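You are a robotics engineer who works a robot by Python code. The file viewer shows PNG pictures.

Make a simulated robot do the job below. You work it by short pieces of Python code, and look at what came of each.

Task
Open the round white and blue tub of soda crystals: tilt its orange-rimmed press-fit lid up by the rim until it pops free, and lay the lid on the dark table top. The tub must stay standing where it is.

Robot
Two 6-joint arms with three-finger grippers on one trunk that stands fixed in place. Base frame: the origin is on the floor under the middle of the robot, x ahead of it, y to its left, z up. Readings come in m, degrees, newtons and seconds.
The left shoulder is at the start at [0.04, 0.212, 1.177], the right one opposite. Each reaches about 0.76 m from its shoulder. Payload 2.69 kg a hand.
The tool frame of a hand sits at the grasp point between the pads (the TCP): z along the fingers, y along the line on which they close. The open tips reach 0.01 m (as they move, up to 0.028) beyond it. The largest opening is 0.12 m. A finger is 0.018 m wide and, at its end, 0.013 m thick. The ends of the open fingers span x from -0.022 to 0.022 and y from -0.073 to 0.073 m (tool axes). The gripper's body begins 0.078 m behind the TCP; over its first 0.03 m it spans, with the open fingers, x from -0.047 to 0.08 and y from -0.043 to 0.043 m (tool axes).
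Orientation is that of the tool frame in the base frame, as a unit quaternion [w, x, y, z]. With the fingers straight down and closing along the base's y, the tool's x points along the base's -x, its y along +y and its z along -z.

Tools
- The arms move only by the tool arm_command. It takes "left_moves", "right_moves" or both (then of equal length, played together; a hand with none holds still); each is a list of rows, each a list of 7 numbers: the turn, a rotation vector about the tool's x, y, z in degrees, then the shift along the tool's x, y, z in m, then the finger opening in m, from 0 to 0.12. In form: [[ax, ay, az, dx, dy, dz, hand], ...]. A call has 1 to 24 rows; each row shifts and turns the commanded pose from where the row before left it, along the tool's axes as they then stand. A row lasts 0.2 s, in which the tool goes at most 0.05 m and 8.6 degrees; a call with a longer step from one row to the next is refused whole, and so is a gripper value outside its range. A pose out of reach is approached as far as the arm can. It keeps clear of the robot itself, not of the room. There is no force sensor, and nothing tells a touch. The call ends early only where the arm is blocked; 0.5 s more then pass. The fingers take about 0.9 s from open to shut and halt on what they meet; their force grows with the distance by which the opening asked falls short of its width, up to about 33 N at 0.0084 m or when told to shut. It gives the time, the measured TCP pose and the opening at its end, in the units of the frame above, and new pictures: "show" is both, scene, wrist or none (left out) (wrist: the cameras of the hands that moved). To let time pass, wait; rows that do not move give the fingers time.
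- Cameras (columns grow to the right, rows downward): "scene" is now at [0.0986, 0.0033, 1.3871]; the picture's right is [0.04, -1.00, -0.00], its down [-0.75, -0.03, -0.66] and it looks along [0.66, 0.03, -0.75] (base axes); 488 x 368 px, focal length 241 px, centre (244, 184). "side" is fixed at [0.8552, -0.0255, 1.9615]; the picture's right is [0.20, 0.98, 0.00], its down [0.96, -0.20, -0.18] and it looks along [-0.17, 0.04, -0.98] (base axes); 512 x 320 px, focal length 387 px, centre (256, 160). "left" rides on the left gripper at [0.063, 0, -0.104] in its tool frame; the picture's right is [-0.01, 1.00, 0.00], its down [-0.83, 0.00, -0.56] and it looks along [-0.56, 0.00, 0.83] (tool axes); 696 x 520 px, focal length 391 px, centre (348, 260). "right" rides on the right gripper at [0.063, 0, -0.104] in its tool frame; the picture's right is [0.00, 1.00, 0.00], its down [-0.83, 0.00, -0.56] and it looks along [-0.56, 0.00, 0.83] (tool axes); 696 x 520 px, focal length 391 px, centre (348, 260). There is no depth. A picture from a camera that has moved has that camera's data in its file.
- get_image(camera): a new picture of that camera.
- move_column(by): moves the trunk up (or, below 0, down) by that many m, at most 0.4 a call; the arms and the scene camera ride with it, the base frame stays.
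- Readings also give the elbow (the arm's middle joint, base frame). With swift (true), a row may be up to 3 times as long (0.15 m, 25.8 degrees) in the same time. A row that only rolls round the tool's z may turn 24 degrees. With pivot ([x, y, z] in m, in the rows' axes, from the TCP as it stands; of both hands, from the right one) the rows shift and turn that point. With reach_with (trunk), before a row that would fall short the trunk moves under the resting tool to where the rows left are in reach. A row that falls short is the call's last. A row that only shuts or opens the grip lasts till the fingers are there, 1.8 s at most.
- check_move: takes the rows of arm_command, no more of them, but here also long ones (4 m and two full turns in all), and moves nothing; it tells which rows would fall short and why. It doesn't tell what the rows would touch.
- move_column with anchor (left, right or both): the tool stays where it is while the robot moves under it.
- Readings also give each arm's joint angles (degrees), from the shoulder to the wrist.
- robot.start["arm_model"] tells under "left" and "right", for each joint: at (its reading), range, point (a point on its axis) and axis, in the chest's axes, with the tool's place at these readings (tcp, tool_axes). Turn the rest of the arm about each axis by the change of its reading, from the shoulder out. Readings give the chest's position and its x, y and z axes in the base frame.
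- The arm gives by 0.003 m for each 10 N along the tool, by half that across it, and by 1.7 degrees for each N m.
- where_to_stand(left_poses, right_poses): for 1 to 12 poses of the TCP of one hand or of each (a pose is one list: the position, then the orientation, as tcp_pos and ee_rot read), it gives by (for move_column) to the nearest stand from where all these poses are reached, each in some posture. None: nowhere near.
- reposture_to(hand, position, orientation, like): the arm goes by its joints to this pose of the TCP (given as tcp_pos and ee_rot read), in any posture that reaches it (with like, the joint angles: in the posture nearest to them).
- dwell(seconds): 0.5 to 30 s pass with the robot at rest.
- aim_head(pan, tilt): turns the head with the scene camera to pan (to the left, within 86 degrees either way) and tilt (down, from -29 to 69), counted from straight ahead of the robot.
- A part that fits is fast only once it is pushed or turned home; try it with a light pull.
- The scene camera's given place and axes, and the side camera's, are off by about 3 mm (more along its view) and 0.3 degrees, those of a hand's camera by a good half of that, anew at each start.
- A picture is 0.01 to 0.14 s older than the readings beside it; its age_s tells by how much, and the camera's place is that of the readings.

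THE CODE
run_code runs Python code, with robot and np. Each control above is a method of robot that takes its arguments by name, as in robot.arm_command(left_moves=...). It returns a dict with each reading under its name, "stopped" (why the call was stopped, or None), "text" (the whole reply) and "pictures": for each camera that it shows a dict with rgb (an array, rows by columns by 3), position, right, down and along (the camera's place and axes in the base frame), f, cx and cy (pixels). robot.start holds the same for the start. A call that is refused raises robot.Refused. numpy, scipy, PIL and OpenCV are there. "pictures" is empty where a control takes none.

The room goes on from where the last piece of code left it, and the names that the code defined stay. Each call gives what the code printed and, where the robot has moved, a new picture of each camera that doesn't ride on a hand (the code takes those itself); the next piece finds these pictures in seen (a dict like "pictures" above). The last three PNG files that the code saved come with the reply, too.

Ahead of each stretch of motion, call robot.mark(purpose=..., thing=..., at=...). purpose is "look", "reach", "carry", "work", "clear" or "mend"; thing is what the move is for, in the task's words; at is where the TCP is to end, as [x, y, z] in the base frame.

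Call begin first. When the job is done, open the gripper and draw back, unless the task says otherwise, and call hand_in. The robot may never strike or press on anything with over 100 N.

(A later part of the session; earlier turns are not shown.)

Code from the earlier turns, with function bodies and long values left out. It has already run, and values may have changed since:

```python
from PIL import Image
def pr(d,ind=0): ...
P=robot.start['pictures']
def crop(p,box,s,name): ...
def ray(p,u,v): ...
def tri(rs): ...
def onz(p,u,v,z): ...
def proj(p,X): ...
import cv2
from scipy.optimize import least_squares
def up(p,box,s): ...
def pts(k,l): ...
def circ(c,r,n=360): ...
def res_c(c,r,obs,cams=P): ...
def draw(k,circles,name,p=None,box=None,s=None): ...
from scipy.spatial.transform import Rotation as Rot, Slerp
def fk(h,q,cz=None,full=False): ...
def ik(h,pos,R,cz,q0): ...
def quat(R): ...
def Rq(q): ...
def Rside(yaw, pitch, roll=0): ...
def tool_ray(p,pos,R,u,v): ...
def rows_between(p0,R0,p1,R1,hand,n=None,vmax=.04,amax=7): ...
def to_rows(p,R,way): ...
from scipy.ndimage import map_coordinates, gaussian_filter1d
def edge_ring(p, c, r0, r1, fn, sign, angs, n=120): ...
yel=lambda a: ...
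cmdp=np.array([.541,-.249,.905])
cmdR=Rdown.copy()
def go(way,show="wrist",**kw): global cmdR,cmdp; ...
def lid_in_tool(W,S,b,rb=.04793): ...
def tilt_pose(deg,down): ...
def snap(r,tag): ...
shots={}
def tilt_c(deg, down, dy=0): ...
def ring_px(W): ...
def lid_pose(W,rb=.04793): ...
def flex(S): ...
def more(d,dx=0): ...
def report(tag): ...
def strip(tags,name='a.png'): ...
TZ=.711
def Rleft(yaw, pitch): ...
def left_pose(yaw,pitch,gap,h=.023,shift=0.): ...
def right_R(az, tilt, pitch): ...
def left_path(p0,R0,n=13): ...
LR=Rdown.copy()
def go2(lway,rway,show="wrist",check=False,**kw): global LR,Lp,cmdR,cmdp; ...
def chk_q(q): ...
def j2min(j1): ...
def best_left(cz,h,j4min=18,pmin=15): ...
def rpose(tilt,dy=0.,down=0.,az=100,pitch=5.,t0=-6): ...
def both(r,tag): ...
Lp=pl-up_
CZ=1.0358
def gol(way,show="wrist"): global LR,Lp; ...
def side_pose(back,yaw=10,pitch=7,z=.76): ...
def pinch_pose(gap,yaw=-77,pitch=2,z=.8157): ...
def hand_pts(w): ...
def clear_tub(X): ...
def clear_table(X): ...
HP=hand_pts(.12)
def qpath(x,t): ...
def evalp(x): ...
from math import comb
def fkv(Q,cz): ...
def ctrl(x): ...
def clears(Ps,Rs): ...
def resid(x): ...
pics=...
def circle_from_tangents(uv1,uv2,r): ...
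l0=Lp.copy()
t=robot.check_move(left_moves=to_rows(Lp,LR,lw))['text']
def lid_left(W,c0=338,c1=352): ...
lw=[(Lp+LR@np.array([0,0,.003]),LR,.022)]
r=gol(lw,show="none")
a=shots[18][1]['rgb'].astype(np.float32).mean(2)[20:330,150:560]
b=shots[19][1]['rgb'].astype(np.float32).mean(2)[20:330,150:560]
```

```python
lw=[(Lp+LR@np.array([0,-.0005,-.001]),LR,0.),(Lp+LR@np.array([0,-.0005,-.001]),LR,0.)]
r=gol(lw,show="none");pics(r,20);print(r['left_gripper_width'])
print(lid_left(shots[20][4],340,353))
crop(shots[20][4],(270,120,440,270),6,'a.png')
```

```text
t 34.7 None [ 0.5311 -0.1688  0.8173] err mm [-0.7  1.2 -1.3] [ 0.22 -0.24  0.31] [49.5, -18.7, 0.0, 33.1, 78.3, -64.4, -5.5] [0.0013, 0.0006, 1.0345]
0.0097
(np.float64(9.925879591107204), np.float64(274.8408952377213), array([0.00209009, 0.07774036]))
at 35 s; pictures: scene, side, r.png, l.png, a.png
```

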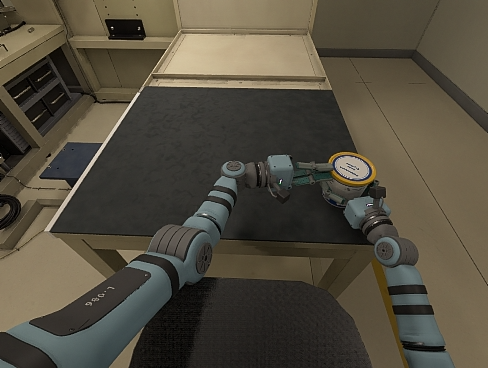

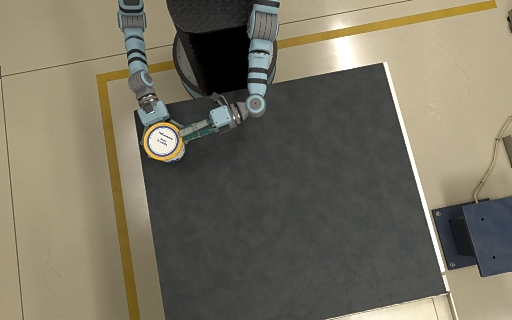

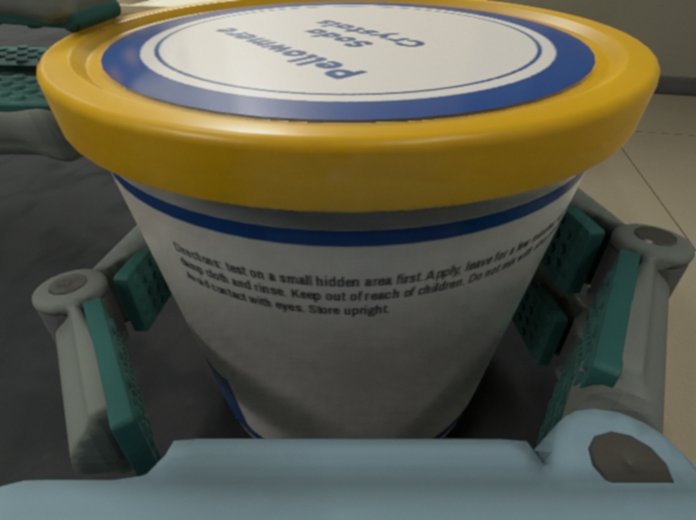

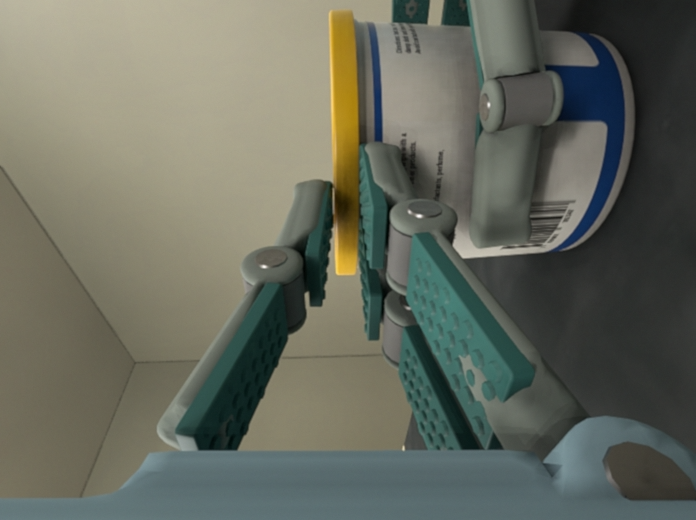

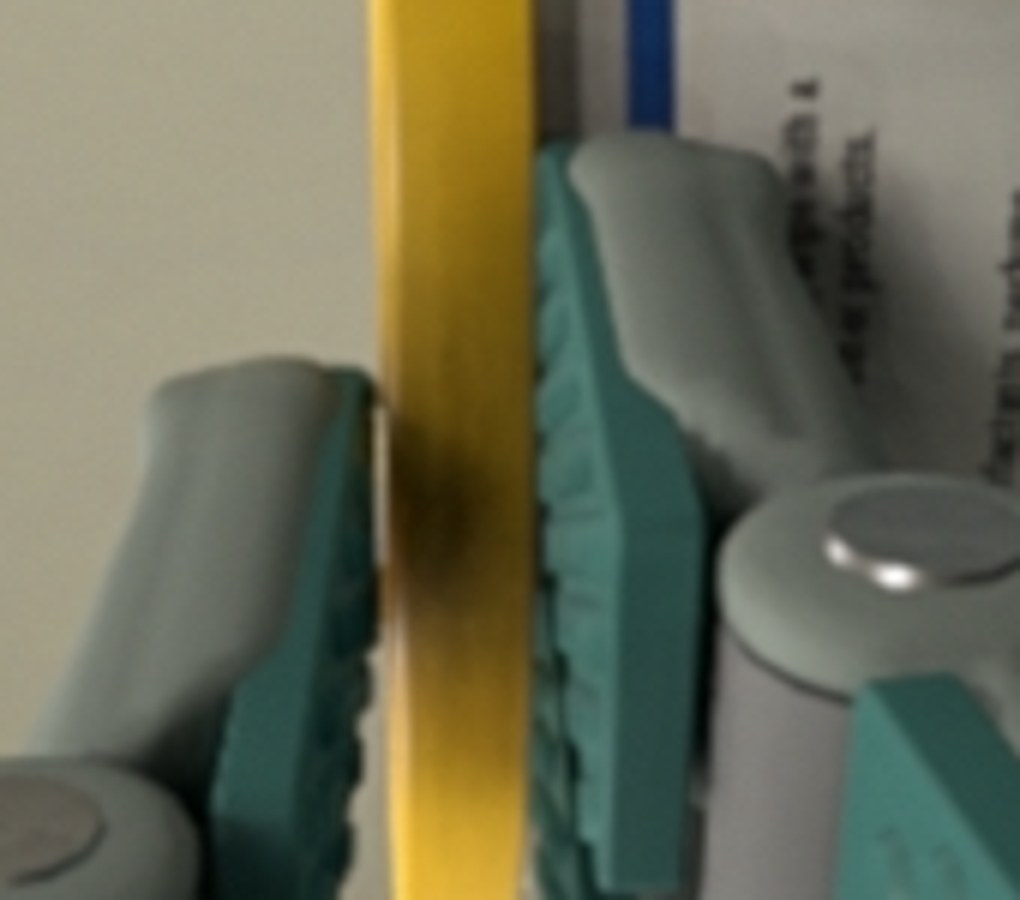

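```python
Lp0,LR0=Lp.copy(),LR.copy();Rp0,RR0=cmdp.copy(),cmdR.copy()
uL=np.r_[LR0[:2,2]/np.linalg.norm(LR0[:2,2]),0];axL=np.cross([0,0,1.],uL)   # + turn about axL pitches the fingers down
tip0=Lp0+LR0[:,2]*.026;hinge=tip0+uL*.110
def pry(theta,pitch,yaw=0.,extra=np.zeros(3)):
    tip=hinge+Rot.from_rotvec(axL*np.radians(theta)).apply(tip0-hinge)+extra
    R=Rot.from_euler('z',yaw,degrees=True).as_matrix()@Rot.from_rotvec(axL*np.radians(pitch)).as_matrix()@LR0
    return tip-R[:,2]*.026,R
q=np.array([49.5,-18.7,0,33.1,78.3,-64.4,-5.5])
for th,pt,yw in [(0,0,0),(5,0,0),(9,0,0),(9,2,0),(9,3,-1),(9,5,-1.5),(12,4,-1.5),(12,8,-3),(15,10,-4)]:
    p,R=pry(th,pt,yw);q_,e,ea=ik('left',p,R,CZ,q)
    way=[pry(th*u,pt*u,yw*u)+(0.,) for u in (.33,.66,1)]
    print(th,pt,yw,np.round(p,4),np.round(q_,1),round(q_[1]-j2min(q_[0]),1),robot.check_move(left_moves=to_rows(Lp,LR,way))['text'][:140])
```

```text
0 0 0 [ 0.5318 -0.17    0.8186] [ 50.1 -18.9   0.   31.8  78.8 -64.4  -6. ] 0.7 every row is in reach
5 0 0 [ 0.5319 -0.1704  0.8282] [ 49.2 -19.2   0.   35.9  76.8 -64.9  -2.6] 0.1 every row is in reach
9 0 0 [ 0.5321 -0.1714  0.8358] [ 48.9 -19.6   0.   38.3  75.6 -65.3  -0.3] -0.3 left hand would fall short: row 2, 3 (row 2: the arm would meet the robot's body; short by 0.006 m and 0.0 degrees; no clear posture reaches
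9 2 0 [ 0.5321 -0.1714  0.8367] [ 48.5 -19.9   0.   41.   72.1 -65.8   3.1] -0.7 left hand would fall short: row 2, 3 (row 2: the arm would meet the robot's body; short by 0.006 m and 1.0 degrees; no clear posture reaches
9 3 -1 [ 0.5325 -0.1714  0.8372] [ 50.1 -19.6   0.   39.   71.8 -66.5   3. ] -0.1 left hand would fall short: row 2, 3 (row 2: the arm would meet the robot's body; short by 0.005 m and 1.0 degrees; no clear posture reaches
9 5 -1.5 [ 0.5328 -0.1714  0.8381] [ 50.8 -19.8   0.   39.7  69.2 -67.4   5.3] -0.1 left hand would fall short: row 2, 3 (row 2: the arm would meet the robot's body; short by 0.006 m and 2.0 degrees; no clear posture reaches
12 4 -1.5 [ 0.5329 -0.1724  0.8433] [ 50.9 -19.8   0.   39.8  70.1 -67.3   5.1] -0.1 left hand would fall short: row 2, 3 (row 2: the arm would meet the robot's body; short by 0.008 m and 1.0 degrees; no clear posture reaches
12 8 -3 [ 0.5336 -0.1726  0.8451] [ 53.5 -19.9   0.   38.8  66.  -69.2   8.1] 0.3 every row is in reach
15 10 -4 [ 0.5343 -0.174   0.8516] [ 55.7 -20.2   0.   37.8  64.1 -70.3   9.8] 0.5 every row is in reach
at 35 s; pictures: scene, side
```

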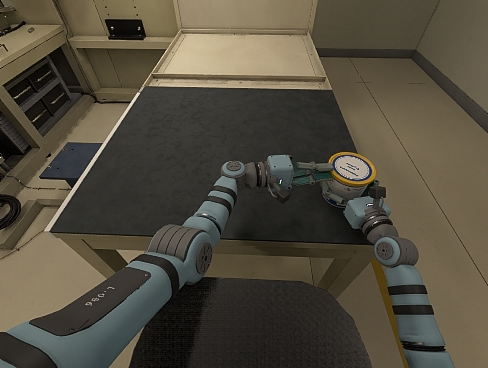

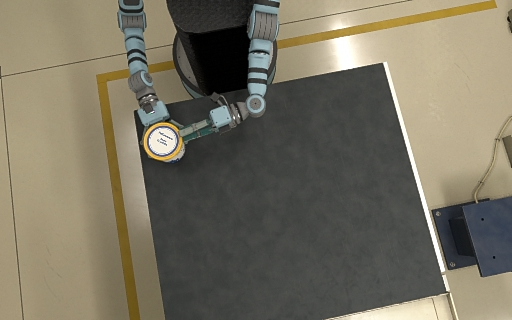

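```python
U_=(.12,.27,.42,.57,.72,.87,1)
lway=[pry(9*u,4*u,-2.3*u)+(0.,) for u in U_]
rway=[(Rp0+[0,0,-.0025*min(1,1.5*u)],RR0,.08) for u in U_]
t=go2(lway,rway,check=True);print(t)
if 'short' not in t:
    robot.mark(purpose="work",thing="orange-rimmed lid: tilt it up by the rim until it pops",at=[float(v) for v in lway[-1][0]])
    r=go2(lway,rway,show="none");pics(r,21)
```

```text
every row is in reach
t 36.4 stopped None [0.001, 0.0007, 1.0346]
left [ 0.5331 -0.1714  0.838 ] err mm [-0.  -0.1  0.4] rot err [ 0.16  0.12 -0.05] w 0.0097 [53.1, -19.1, 0.0, 34.8, 72.3, -67.3, 2.1]
right [ 0.5459 -0.2473  0.7595] err mm [0.4 0.1 2.5] rot err [ 0.2  -0.29  0.11] w 0.1037 [5.2, 16.6, 0.0, 98.3, 43.5, -22.1, 154.1]
at 36 s; pictures: scene, side, r.png, l.png
```

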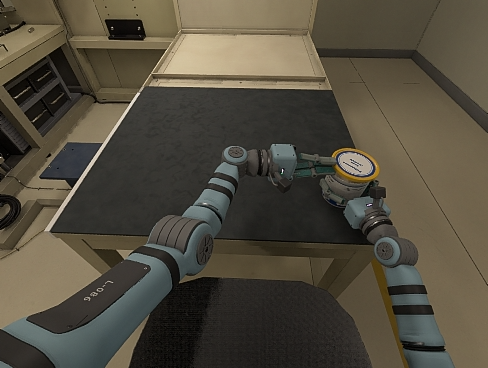

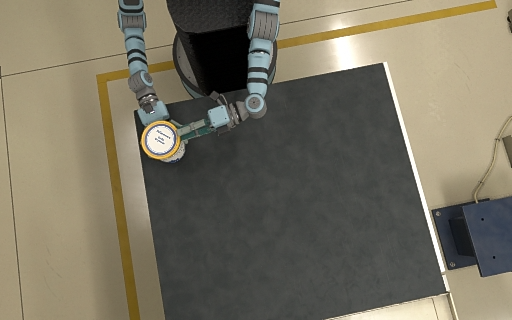

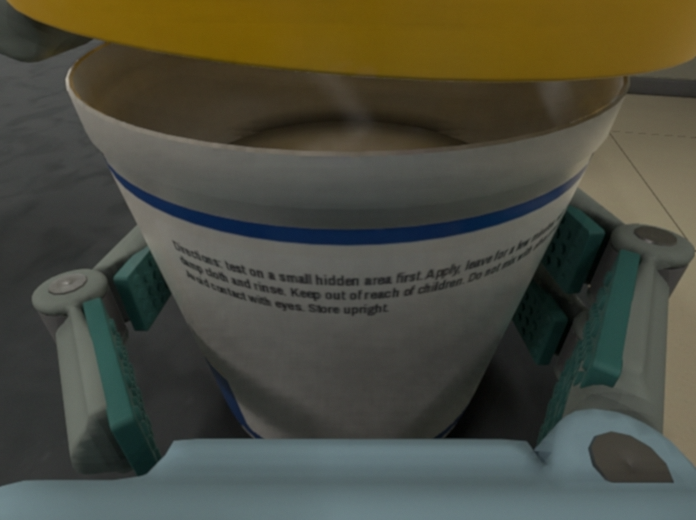

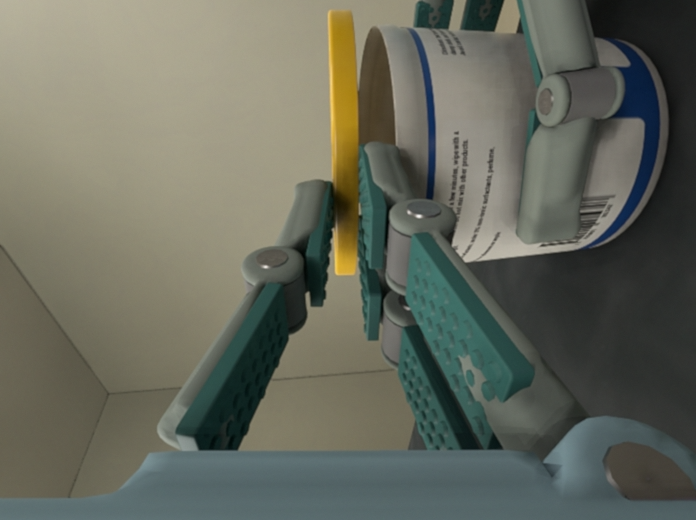

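```python
print(lid_left(shots[21][4],336,349),lid_left(shots[20][4],336,349))
# the lid's lower edge in the left tool frame
tt=np.radians(np.arange(0,360,15));zc=.0815
lidT=np.c_[.002+.0583*np.sin(tt),np.zeros(len(tt)),zc+.0583*np.cos(tt)];lidT[:,1]=.0048-(lidT[:,2]-.0235)*np.tan(np.radians(2))
X=Lp+lidT@LR.T;print('lid now',X[:,2].min(),X[:,2].max(),X.mean(0))
Rlay=Rleft(-79,16);off=(lidT@Rlay.T)
play=np.r_[np.array([.53,-.03])-off.mean(0)[:2],TZ+.0005-off[:,2].min()];print(play)
l0=Lp.copy();sl=Slerp([0,1],Rot.from_matrix([LR,Rlay]))
cps=np.array([l0,l0+[0,.012,.035],l0+[-.004,.13,.02],play+[.004,-.012,.115],play+[0,0,.05],play])
def bez(cp,t): n=len(cp)-1;return sum(comb(n,k)*t**k*(1-t)**(n-k)*cp[k] for k in range(n+1))
tf=np.linspace(0,1,300);pf=np.array([bez(cps,t) for t in tf]);sf=np.r_[0,np.cumsum(np.linalg.norm(np.diff(pf,axis=0),axis=1))]
w=np.array([.3,.6,.9,1,1,1,1,1,1,.9,.7,.5,.3,.15]);st=np.cumsum(w)/w.sum()
lway=[]
for s_ in st:
    t=np.interp(s_*sf[-1],sf,tf);a=np.clip((s_-.35)/.55,0,1);a=a*a*(3-2*a)
    lway.append((bez(cps,t),sl(a).as_matrix(),0.))
q=np.array([53.1,-19.1,0,34.8,72.3,-67.3,2.1]);HL=hand_pts(.01)
for p,R,h in lway:
    X=p+lidT@R.T;q,e,ea=ik('left',p,R,CZ,q)
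    print(np.round(p,3),'lid-tub',round(clear_tub(X),3),'lid low',round(X[:,2].min()-TZ,3),'far y',round(X[:,1].min(),3),'hand',round(clear_table(p+HL@R.T),3),np.round(q),round(q[1]-j2min(q[0]),1),round(e*1000,1))
rway=[(Rp0+[0,0,-.001],RR0,.08),(Rp0,RR0,.08),(Rp0,RR0,.08),(Rp0,RR0,.08),(Rp0,RR0,.12),(Rp0,RR0,.12)]
rway+=[side_pose(b,y,pt,z=z)+(.12,) for b,y,pt,z in((.007,12.5,7.2,.760),(.02,14,8,.761),(.04,17,9.5,.763),(.062,20,11.5,.767),(.082,23,13.5,.773),(.098,25,15,.779),(.108,26.3,16,.783),(.112,27,16.5,.785))]
for p,R,h in rway[5:]:
    X=p+HP@R.T;print(round(clear_tub(X),3),round(clear_table(X),3),np.round(ik('right',p,R,CZ,[5,17,0,98,43,-22,154])[0]))
print(go2(lway,rway,check=True))
```

```text
(np.float64(10.288223362630019), np.float64(274.90227809789064), array([0.00197402, 0.0778627 ])) (np.float64(9.98056442240973), np.float64(274.83957761664686), array([0.0020787, 0.0777685]))
lid now 0.8222559404249697 0.8303945030559929 [ 0.54124945 -0.2517123   0.82632522]
[0.51716067 0.04653434 0.7507442 ]
[ 0.533 -0.167  0.844] lid-tub 0.008 lid low 0.118 far y -0.305 hand 0.097 [ 51. -19.   0.  39.  71. -69.   5.] 0.8 0.0
[ 0.533 -0.152  0.852] lid-tub 0.016 lid low 0.126 far y -0.29 hand 0.105 [ 50. -18.   0.  45.  70. -71.   9.] 1.6 0.0
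[ 0.532 -0.128  0.857] lid-tub 0.021 lid low 0.131 far y -0.266 hand 0.11 [ 48. -15.   0.  52.  70. -75.  12.] 3.5 0.0
[ 0.53  -0.1    0.859] lid-tub 0.023 lid low 0.133 far y -0.238 hand 0.111 [ 46. -12.   0.  56.  72. -78.  14.] 6.3 0.0
[ 0.529 -0.072  0.858] lid-tub 0.021 lid low 0.131 far y -0.21 hand 0.11 [ 44.  -9.   0.  60.  75. -80.  16.] 9.3 0.0
[ 0.527 -0.044  0.854] lid-tub 0.017 lid low 0.125 far y -0.182 hand 0.108 [ 43.  -5.   0.  63.  76. -82.  17.] 12.4 0.0
[ 0.525 -0.018  0.848] lid-tub 0.036 lid low 0.113 far y -0.154 hand 0.105 [ 42.  -2.   0.  66.  77. -84.  19.] 15.4 0.0
[0.522 0.008 0.836] lid-tub 0.062 lid low 0.096 far y -0.128 hand 0.097 [ 40.   1.   0.  68.  77. -86.  20.] 18.0 0.0
[0.52  0.028 0.818] lid-tub 0.09 lid low 0.072 far y -0.106 hand 0.082 [ 39.   4.   0.  69.  77. -86.  20.] 20.0 0.0
[0.518 0.04  0.796] lid-tub 0.104 lid low 0.047 far y -0.093 hand 0.061 [ 37.   5.   0.  67.  77. -86.  17.] 20.9 0.0
[0.518 0.045 0.777] lid-tub 0.11 lid low 0.027 far y -0.088 hand 0.042 [ 37.   5.   0.  64.  77. -85.  13.] 21.1 0.0
[0.517 0.046 0.763] lid-tub 0.112 lid low 0.013 far y -0.087 hand 0.028 [ 36.   6.   0.  62.  77. -84.  10.] 21.1 0.0
[0.517 0.046 0.755] lid-tub 0.113 lid low 0.005 far y -0.087 hand 0.02 [ 36.   6.   0.  60.  78. -84.   8.] 21.0 0.0
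[0.517 0.047 0.751] lid-tub 0.113 lid low 0.0 far y -0.087 hand 0.016 [ 36.   5.   0.  59.  78. -84.   7.] 21.0 0.0
0.009 0.011 [  5.  17.   0.  99.  43. -22. 155.]
0.008 0.012 [  4.  18.   0. 100.  43. -22. 155.]
0.009 0.014 [  2.  20.   0. 102.  45. -23. 156.]
0.014 0.019 [ -1.  26.   0. 106.  51. -24. 156.]
0.025 0.025 [ -5.  33.   0. 109.  57. -25. 157.]
0.038 0.035 [ -8.  41.   0. 111.  64. -23. 157.]
0.049 0.044 [-11.  48.   0. 113.  69. -21. 156.]
0.057 0.048 [-14.  53.   0. 114.  74. -19. 155.]
0.06 0.05 [-15.  55.   0. 114.  78. -18. 154.]
every row is in reach
at 36 s; pictures: scene, side
```

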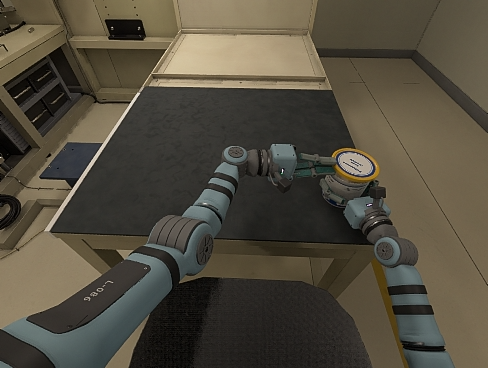

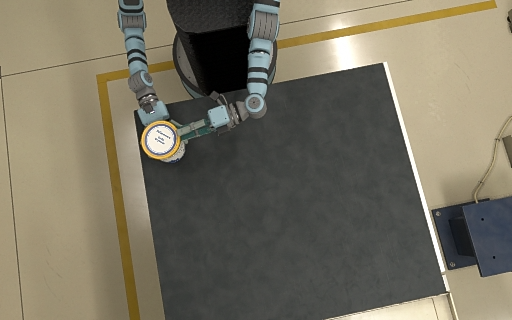

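```python
robot.mark(purpose="carry",thing="lid: to the dark table top",at=[float(v) for v in play])
r=go2(lway,rway,show="none");pics(r,22)
print(lid_left(shots[22][4],336,349))
crop(shots[22][2],(220,140,400,250),6,'a.png')
```

```text
t 39.7 stopped None [0.0016, 0.0004, 1.0345]
left [0.5172 0.0484 0.75  ] err mm [ 0.   1.9 -0.7] rot err [-0.14 -0.17  0.04] w 0.0097 [36.8, 5.7, 0.0, 57.8, 78.0, -83.7, 6.6]
right [ 0.4468 -0.2981  0.7842] err mm [ 0.1 -0.1 -0.8] rot err [ 0.34 -0.2   0.05] w 0.12 [-14.1, 54.6, 0.0, 113.4, 78.4, -18.1, 152.9]
(np.float64(9.718931196016955), np.float64(275.3264315985587), array([0.00217661, 0.07724571]))
at 40 s; pictures: scene, side, r.png, l.png, a.png
```

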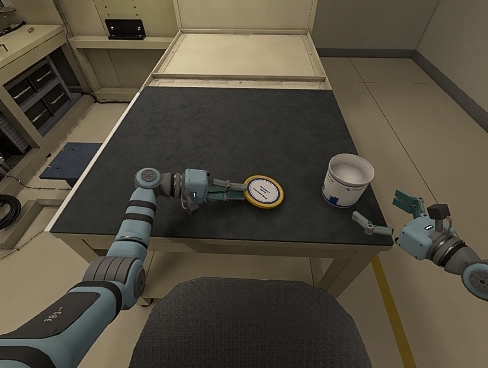

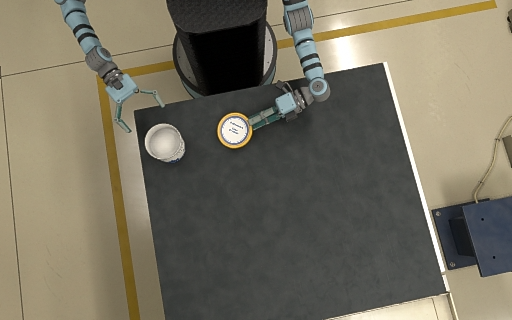

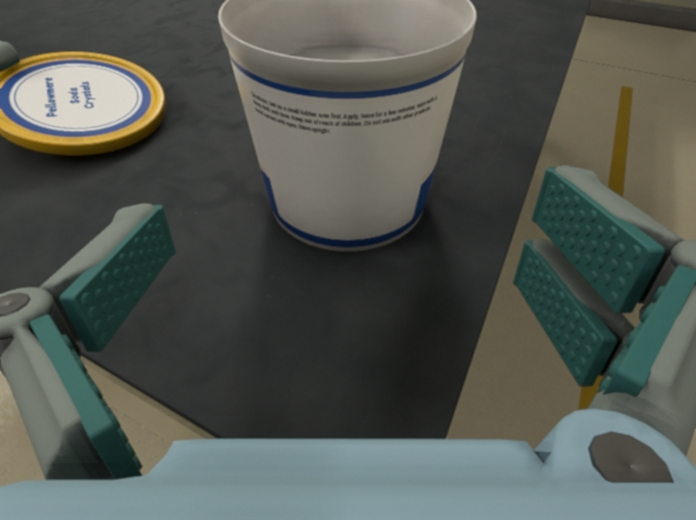

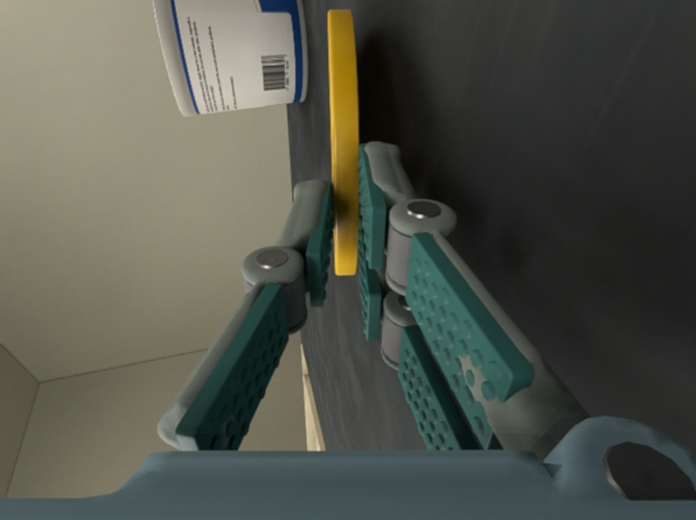

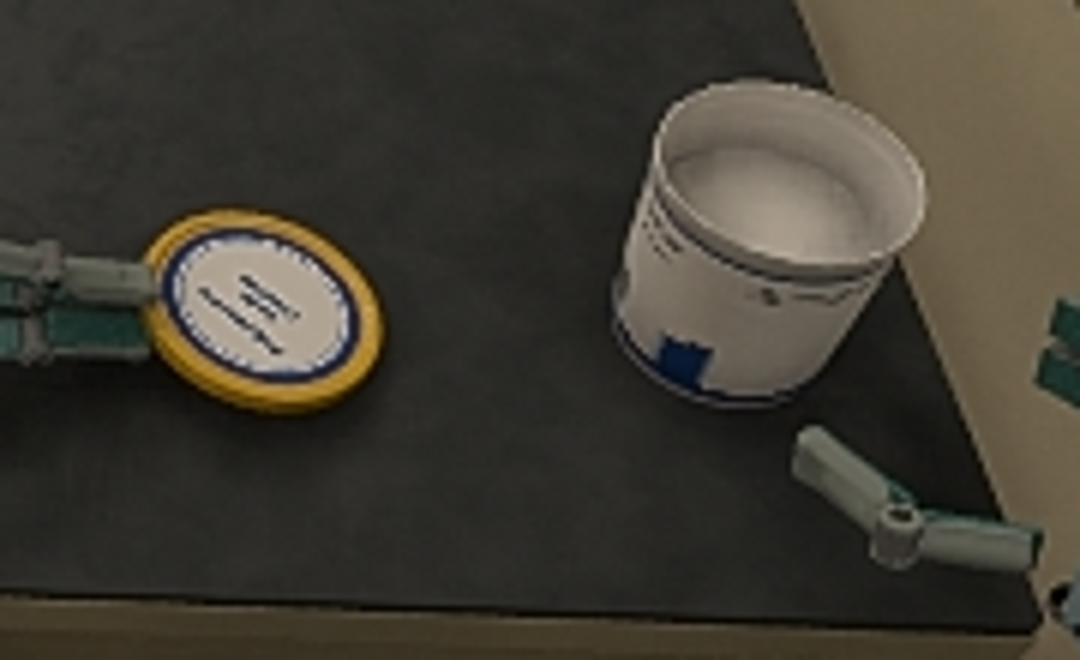

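```python
uL=np.r_[LR[:2,2]/np.linalg.norm(LR[:2,2]),0]
ltip=Lp+LR@np.array([0,.014,.0278])
def out_pose(pitch,h,back,w):
    R=Rleft(-79,pitch);t=np.r_[(ltip-uL*back)[:2],TZ+h+.0007]
    return (t-R@np.array([0,w/2,.0278]),R,w)
print(ltip[2]-TZ)
lw=[(Lp.copy(),LR.copy(),.028)]+[out_pose(*a) for a in [(21,.0172,0,.028),(27.5,.016,.002,.028),(33,.015,.006,.028),(35,.0155,.014,.03),(35,.024,.031,.038),(33,.045,.053,.05),(30,.07,.073,.06),(28,.087,.085,.06),(27,.093,.089,.06)]]
q=np.array([36.8,5.7,0,57.8,78,-83.7,6.6])
for p,R,h in lw:
    q,e,ea=ik('left',p,R,CZ,q);print(np.round(p,3),round(clear_table(p+hand_pts(h)@R.T),4),np.round(q),round(e*1000,1))
t=robot.check_move(left_moves=to_rows(Lp,LR,lw))['text'];print(t)
if 'short' not in t:
    robot.mark(purpose="clear",thing="lid: lay it flat, let go and draw back",at=[float(v) for v in lw[-1][0]])
    r=gol(lw,show="none");pics(r,23)
    crop(shots[23][2],(220,140,400,250),6,'a.png')
```

```text
0.018623818069247178
[0.517 0.047 0.751] 0.0072 [ 36.   5.   0.  59.  78. -84.   7.] 0.0
[0.518 0.045 0.752] 0.0068 [ 37.   5.   0.  63.  71. -85.  12.] 0.0
[0.518 0.044 0.753] 0.0062 [ 38.   3.   0.  67.  64. -88.  17.] 0.0
[0.517 0.045 0.754] 0.0058 [ 39.   2.   0.  69.  57. -92.  21.] 0.0
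[0.516 0.052 0.755] 0.0066 [ 39.   2.   0.  71.  56. -93.  22.] 0.0
[0.513 0.066 0.767] 0.0153 [ 39.   5.   0.  73.  58. -95.  24.] 0.0
[0.51  0.086 0.793] 0.0364 [ 40.   8.   0.  76.  64. -97.  27.] 0.0
[0.506 0.105 0.822] 0.0614 [ 41.  13.   0.  79.  71. -98.  30.] 0.0
[0.503 0.118 0.838] 0.0781 [ 41.  15.   0.  79.  75. -98.  31.] 0.0
[0.502 0.122 0.844] 0.084 [ 41.  16.   0.  80.  77. -98.  31.] 0.0
every row is in reach
t 42.3 None [0.5025 0.1214 0.8428] err mm [ 0.1 -1.  -1.3] [ 0.27  0.15 -0.04] [41.8, 16.3, 0.0, 79.2, 77.1, -98.1, 31.3] [0.0015, 0.0005, 1.0345]
at 42 s; pictures: scene, side, r.png, l.png, a.png
```

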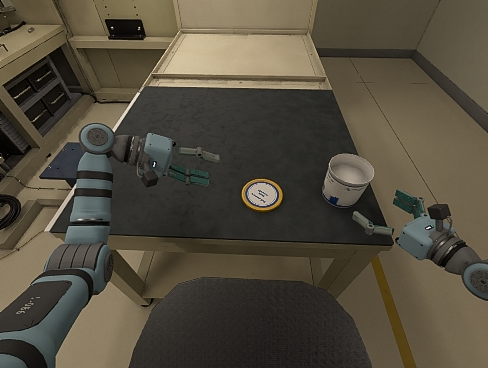

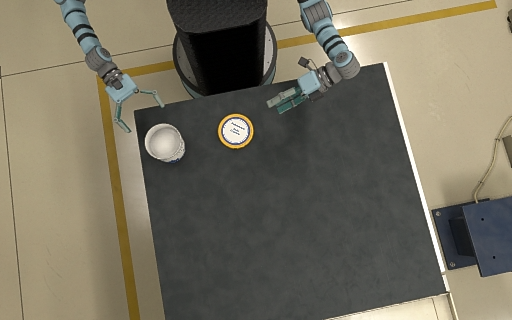

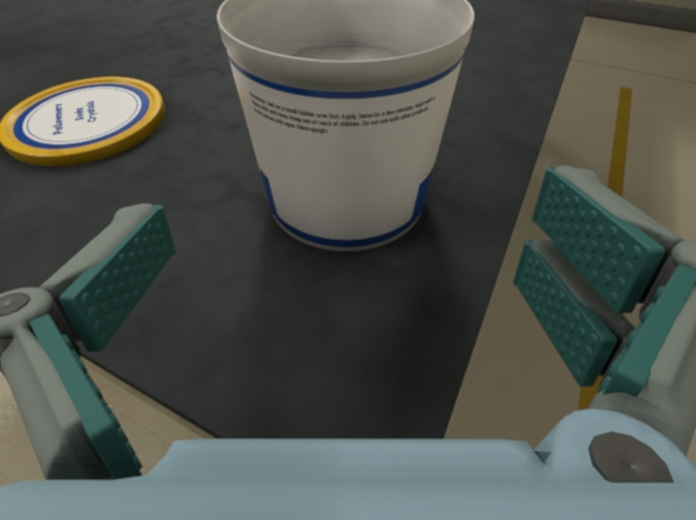

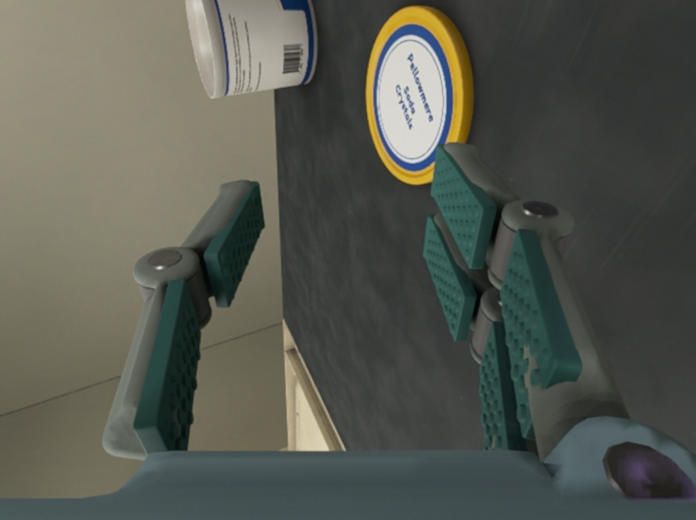

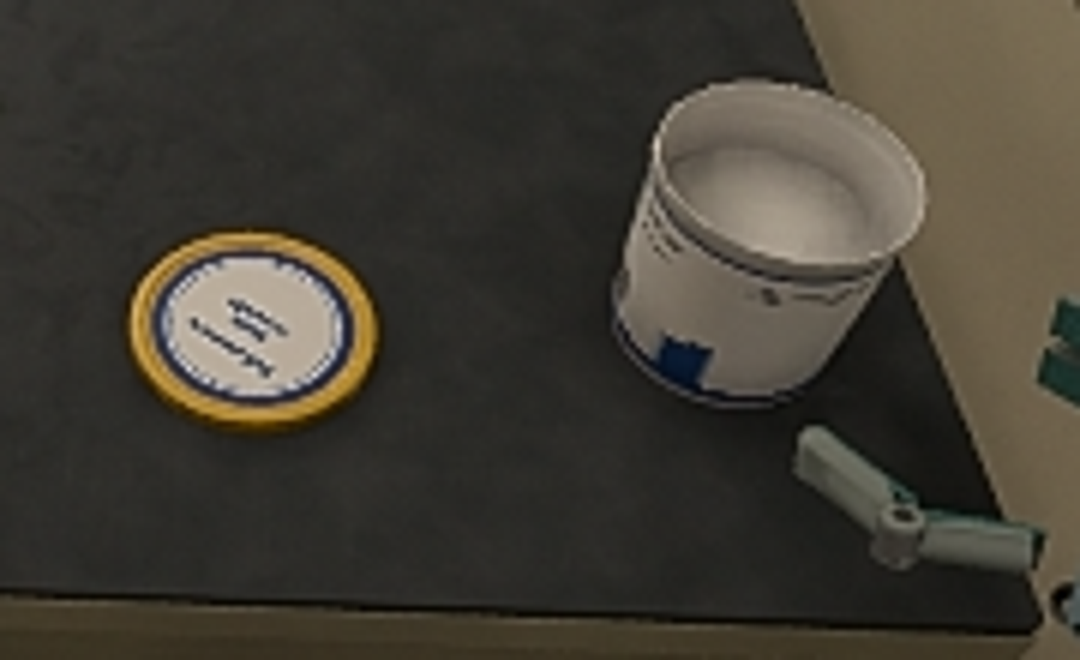

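```python
R23=shots[23][1]
fp=np.array([(272,214),(285,232),(310,246),(345,252),(380,248),(408,234),(424,212)],float)
ff=least_squares(lambda x:res_c(np.r_[x,TZ],.0486,{'r':fp},{'r':R23}),[.547,-.248]);print('tub foot',ff.x,'first',[.5472,-.2493],np.round(ff.fun*1000,1))
a=up(P['side'],(120,95,280,185),5);b=up(shots[23][3],(120,95,280,185),5)
Image.fromarray(np.vstack([a,b]).astype(np.uint8)).save('a.png')
print('lid',tri([ray(shots[23][2],262.3,194.2),ray(shots[23][3],236,131)]))
```

```text
tub foot [ 0.54321943 -0.25017787] first [0.5472, -0.2493] [ 0.2  0.2 -0.1 -0.4  0.1  0.2  0.1]
lid (array([ 0.52612982, -0.02659427,  0.72138037]), [np.float64(0.0018460460741273072), np.float64(0.0018460460741273042)])
at 42 s; pictures: a.png
```

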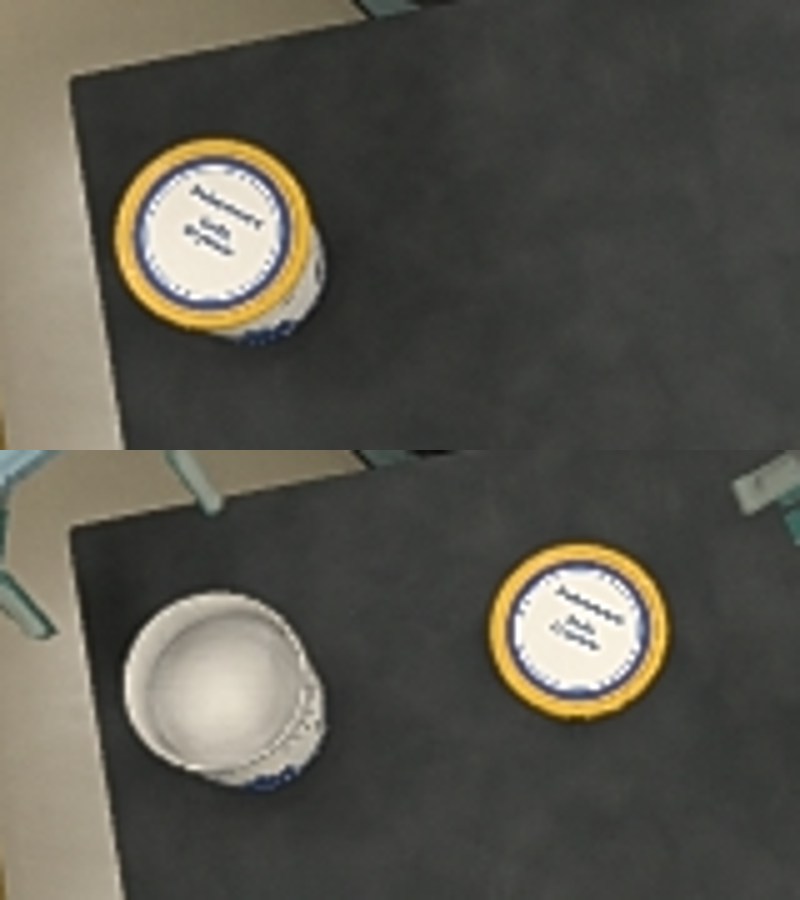

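Request:
hand_in()

```text
Handed in.
```

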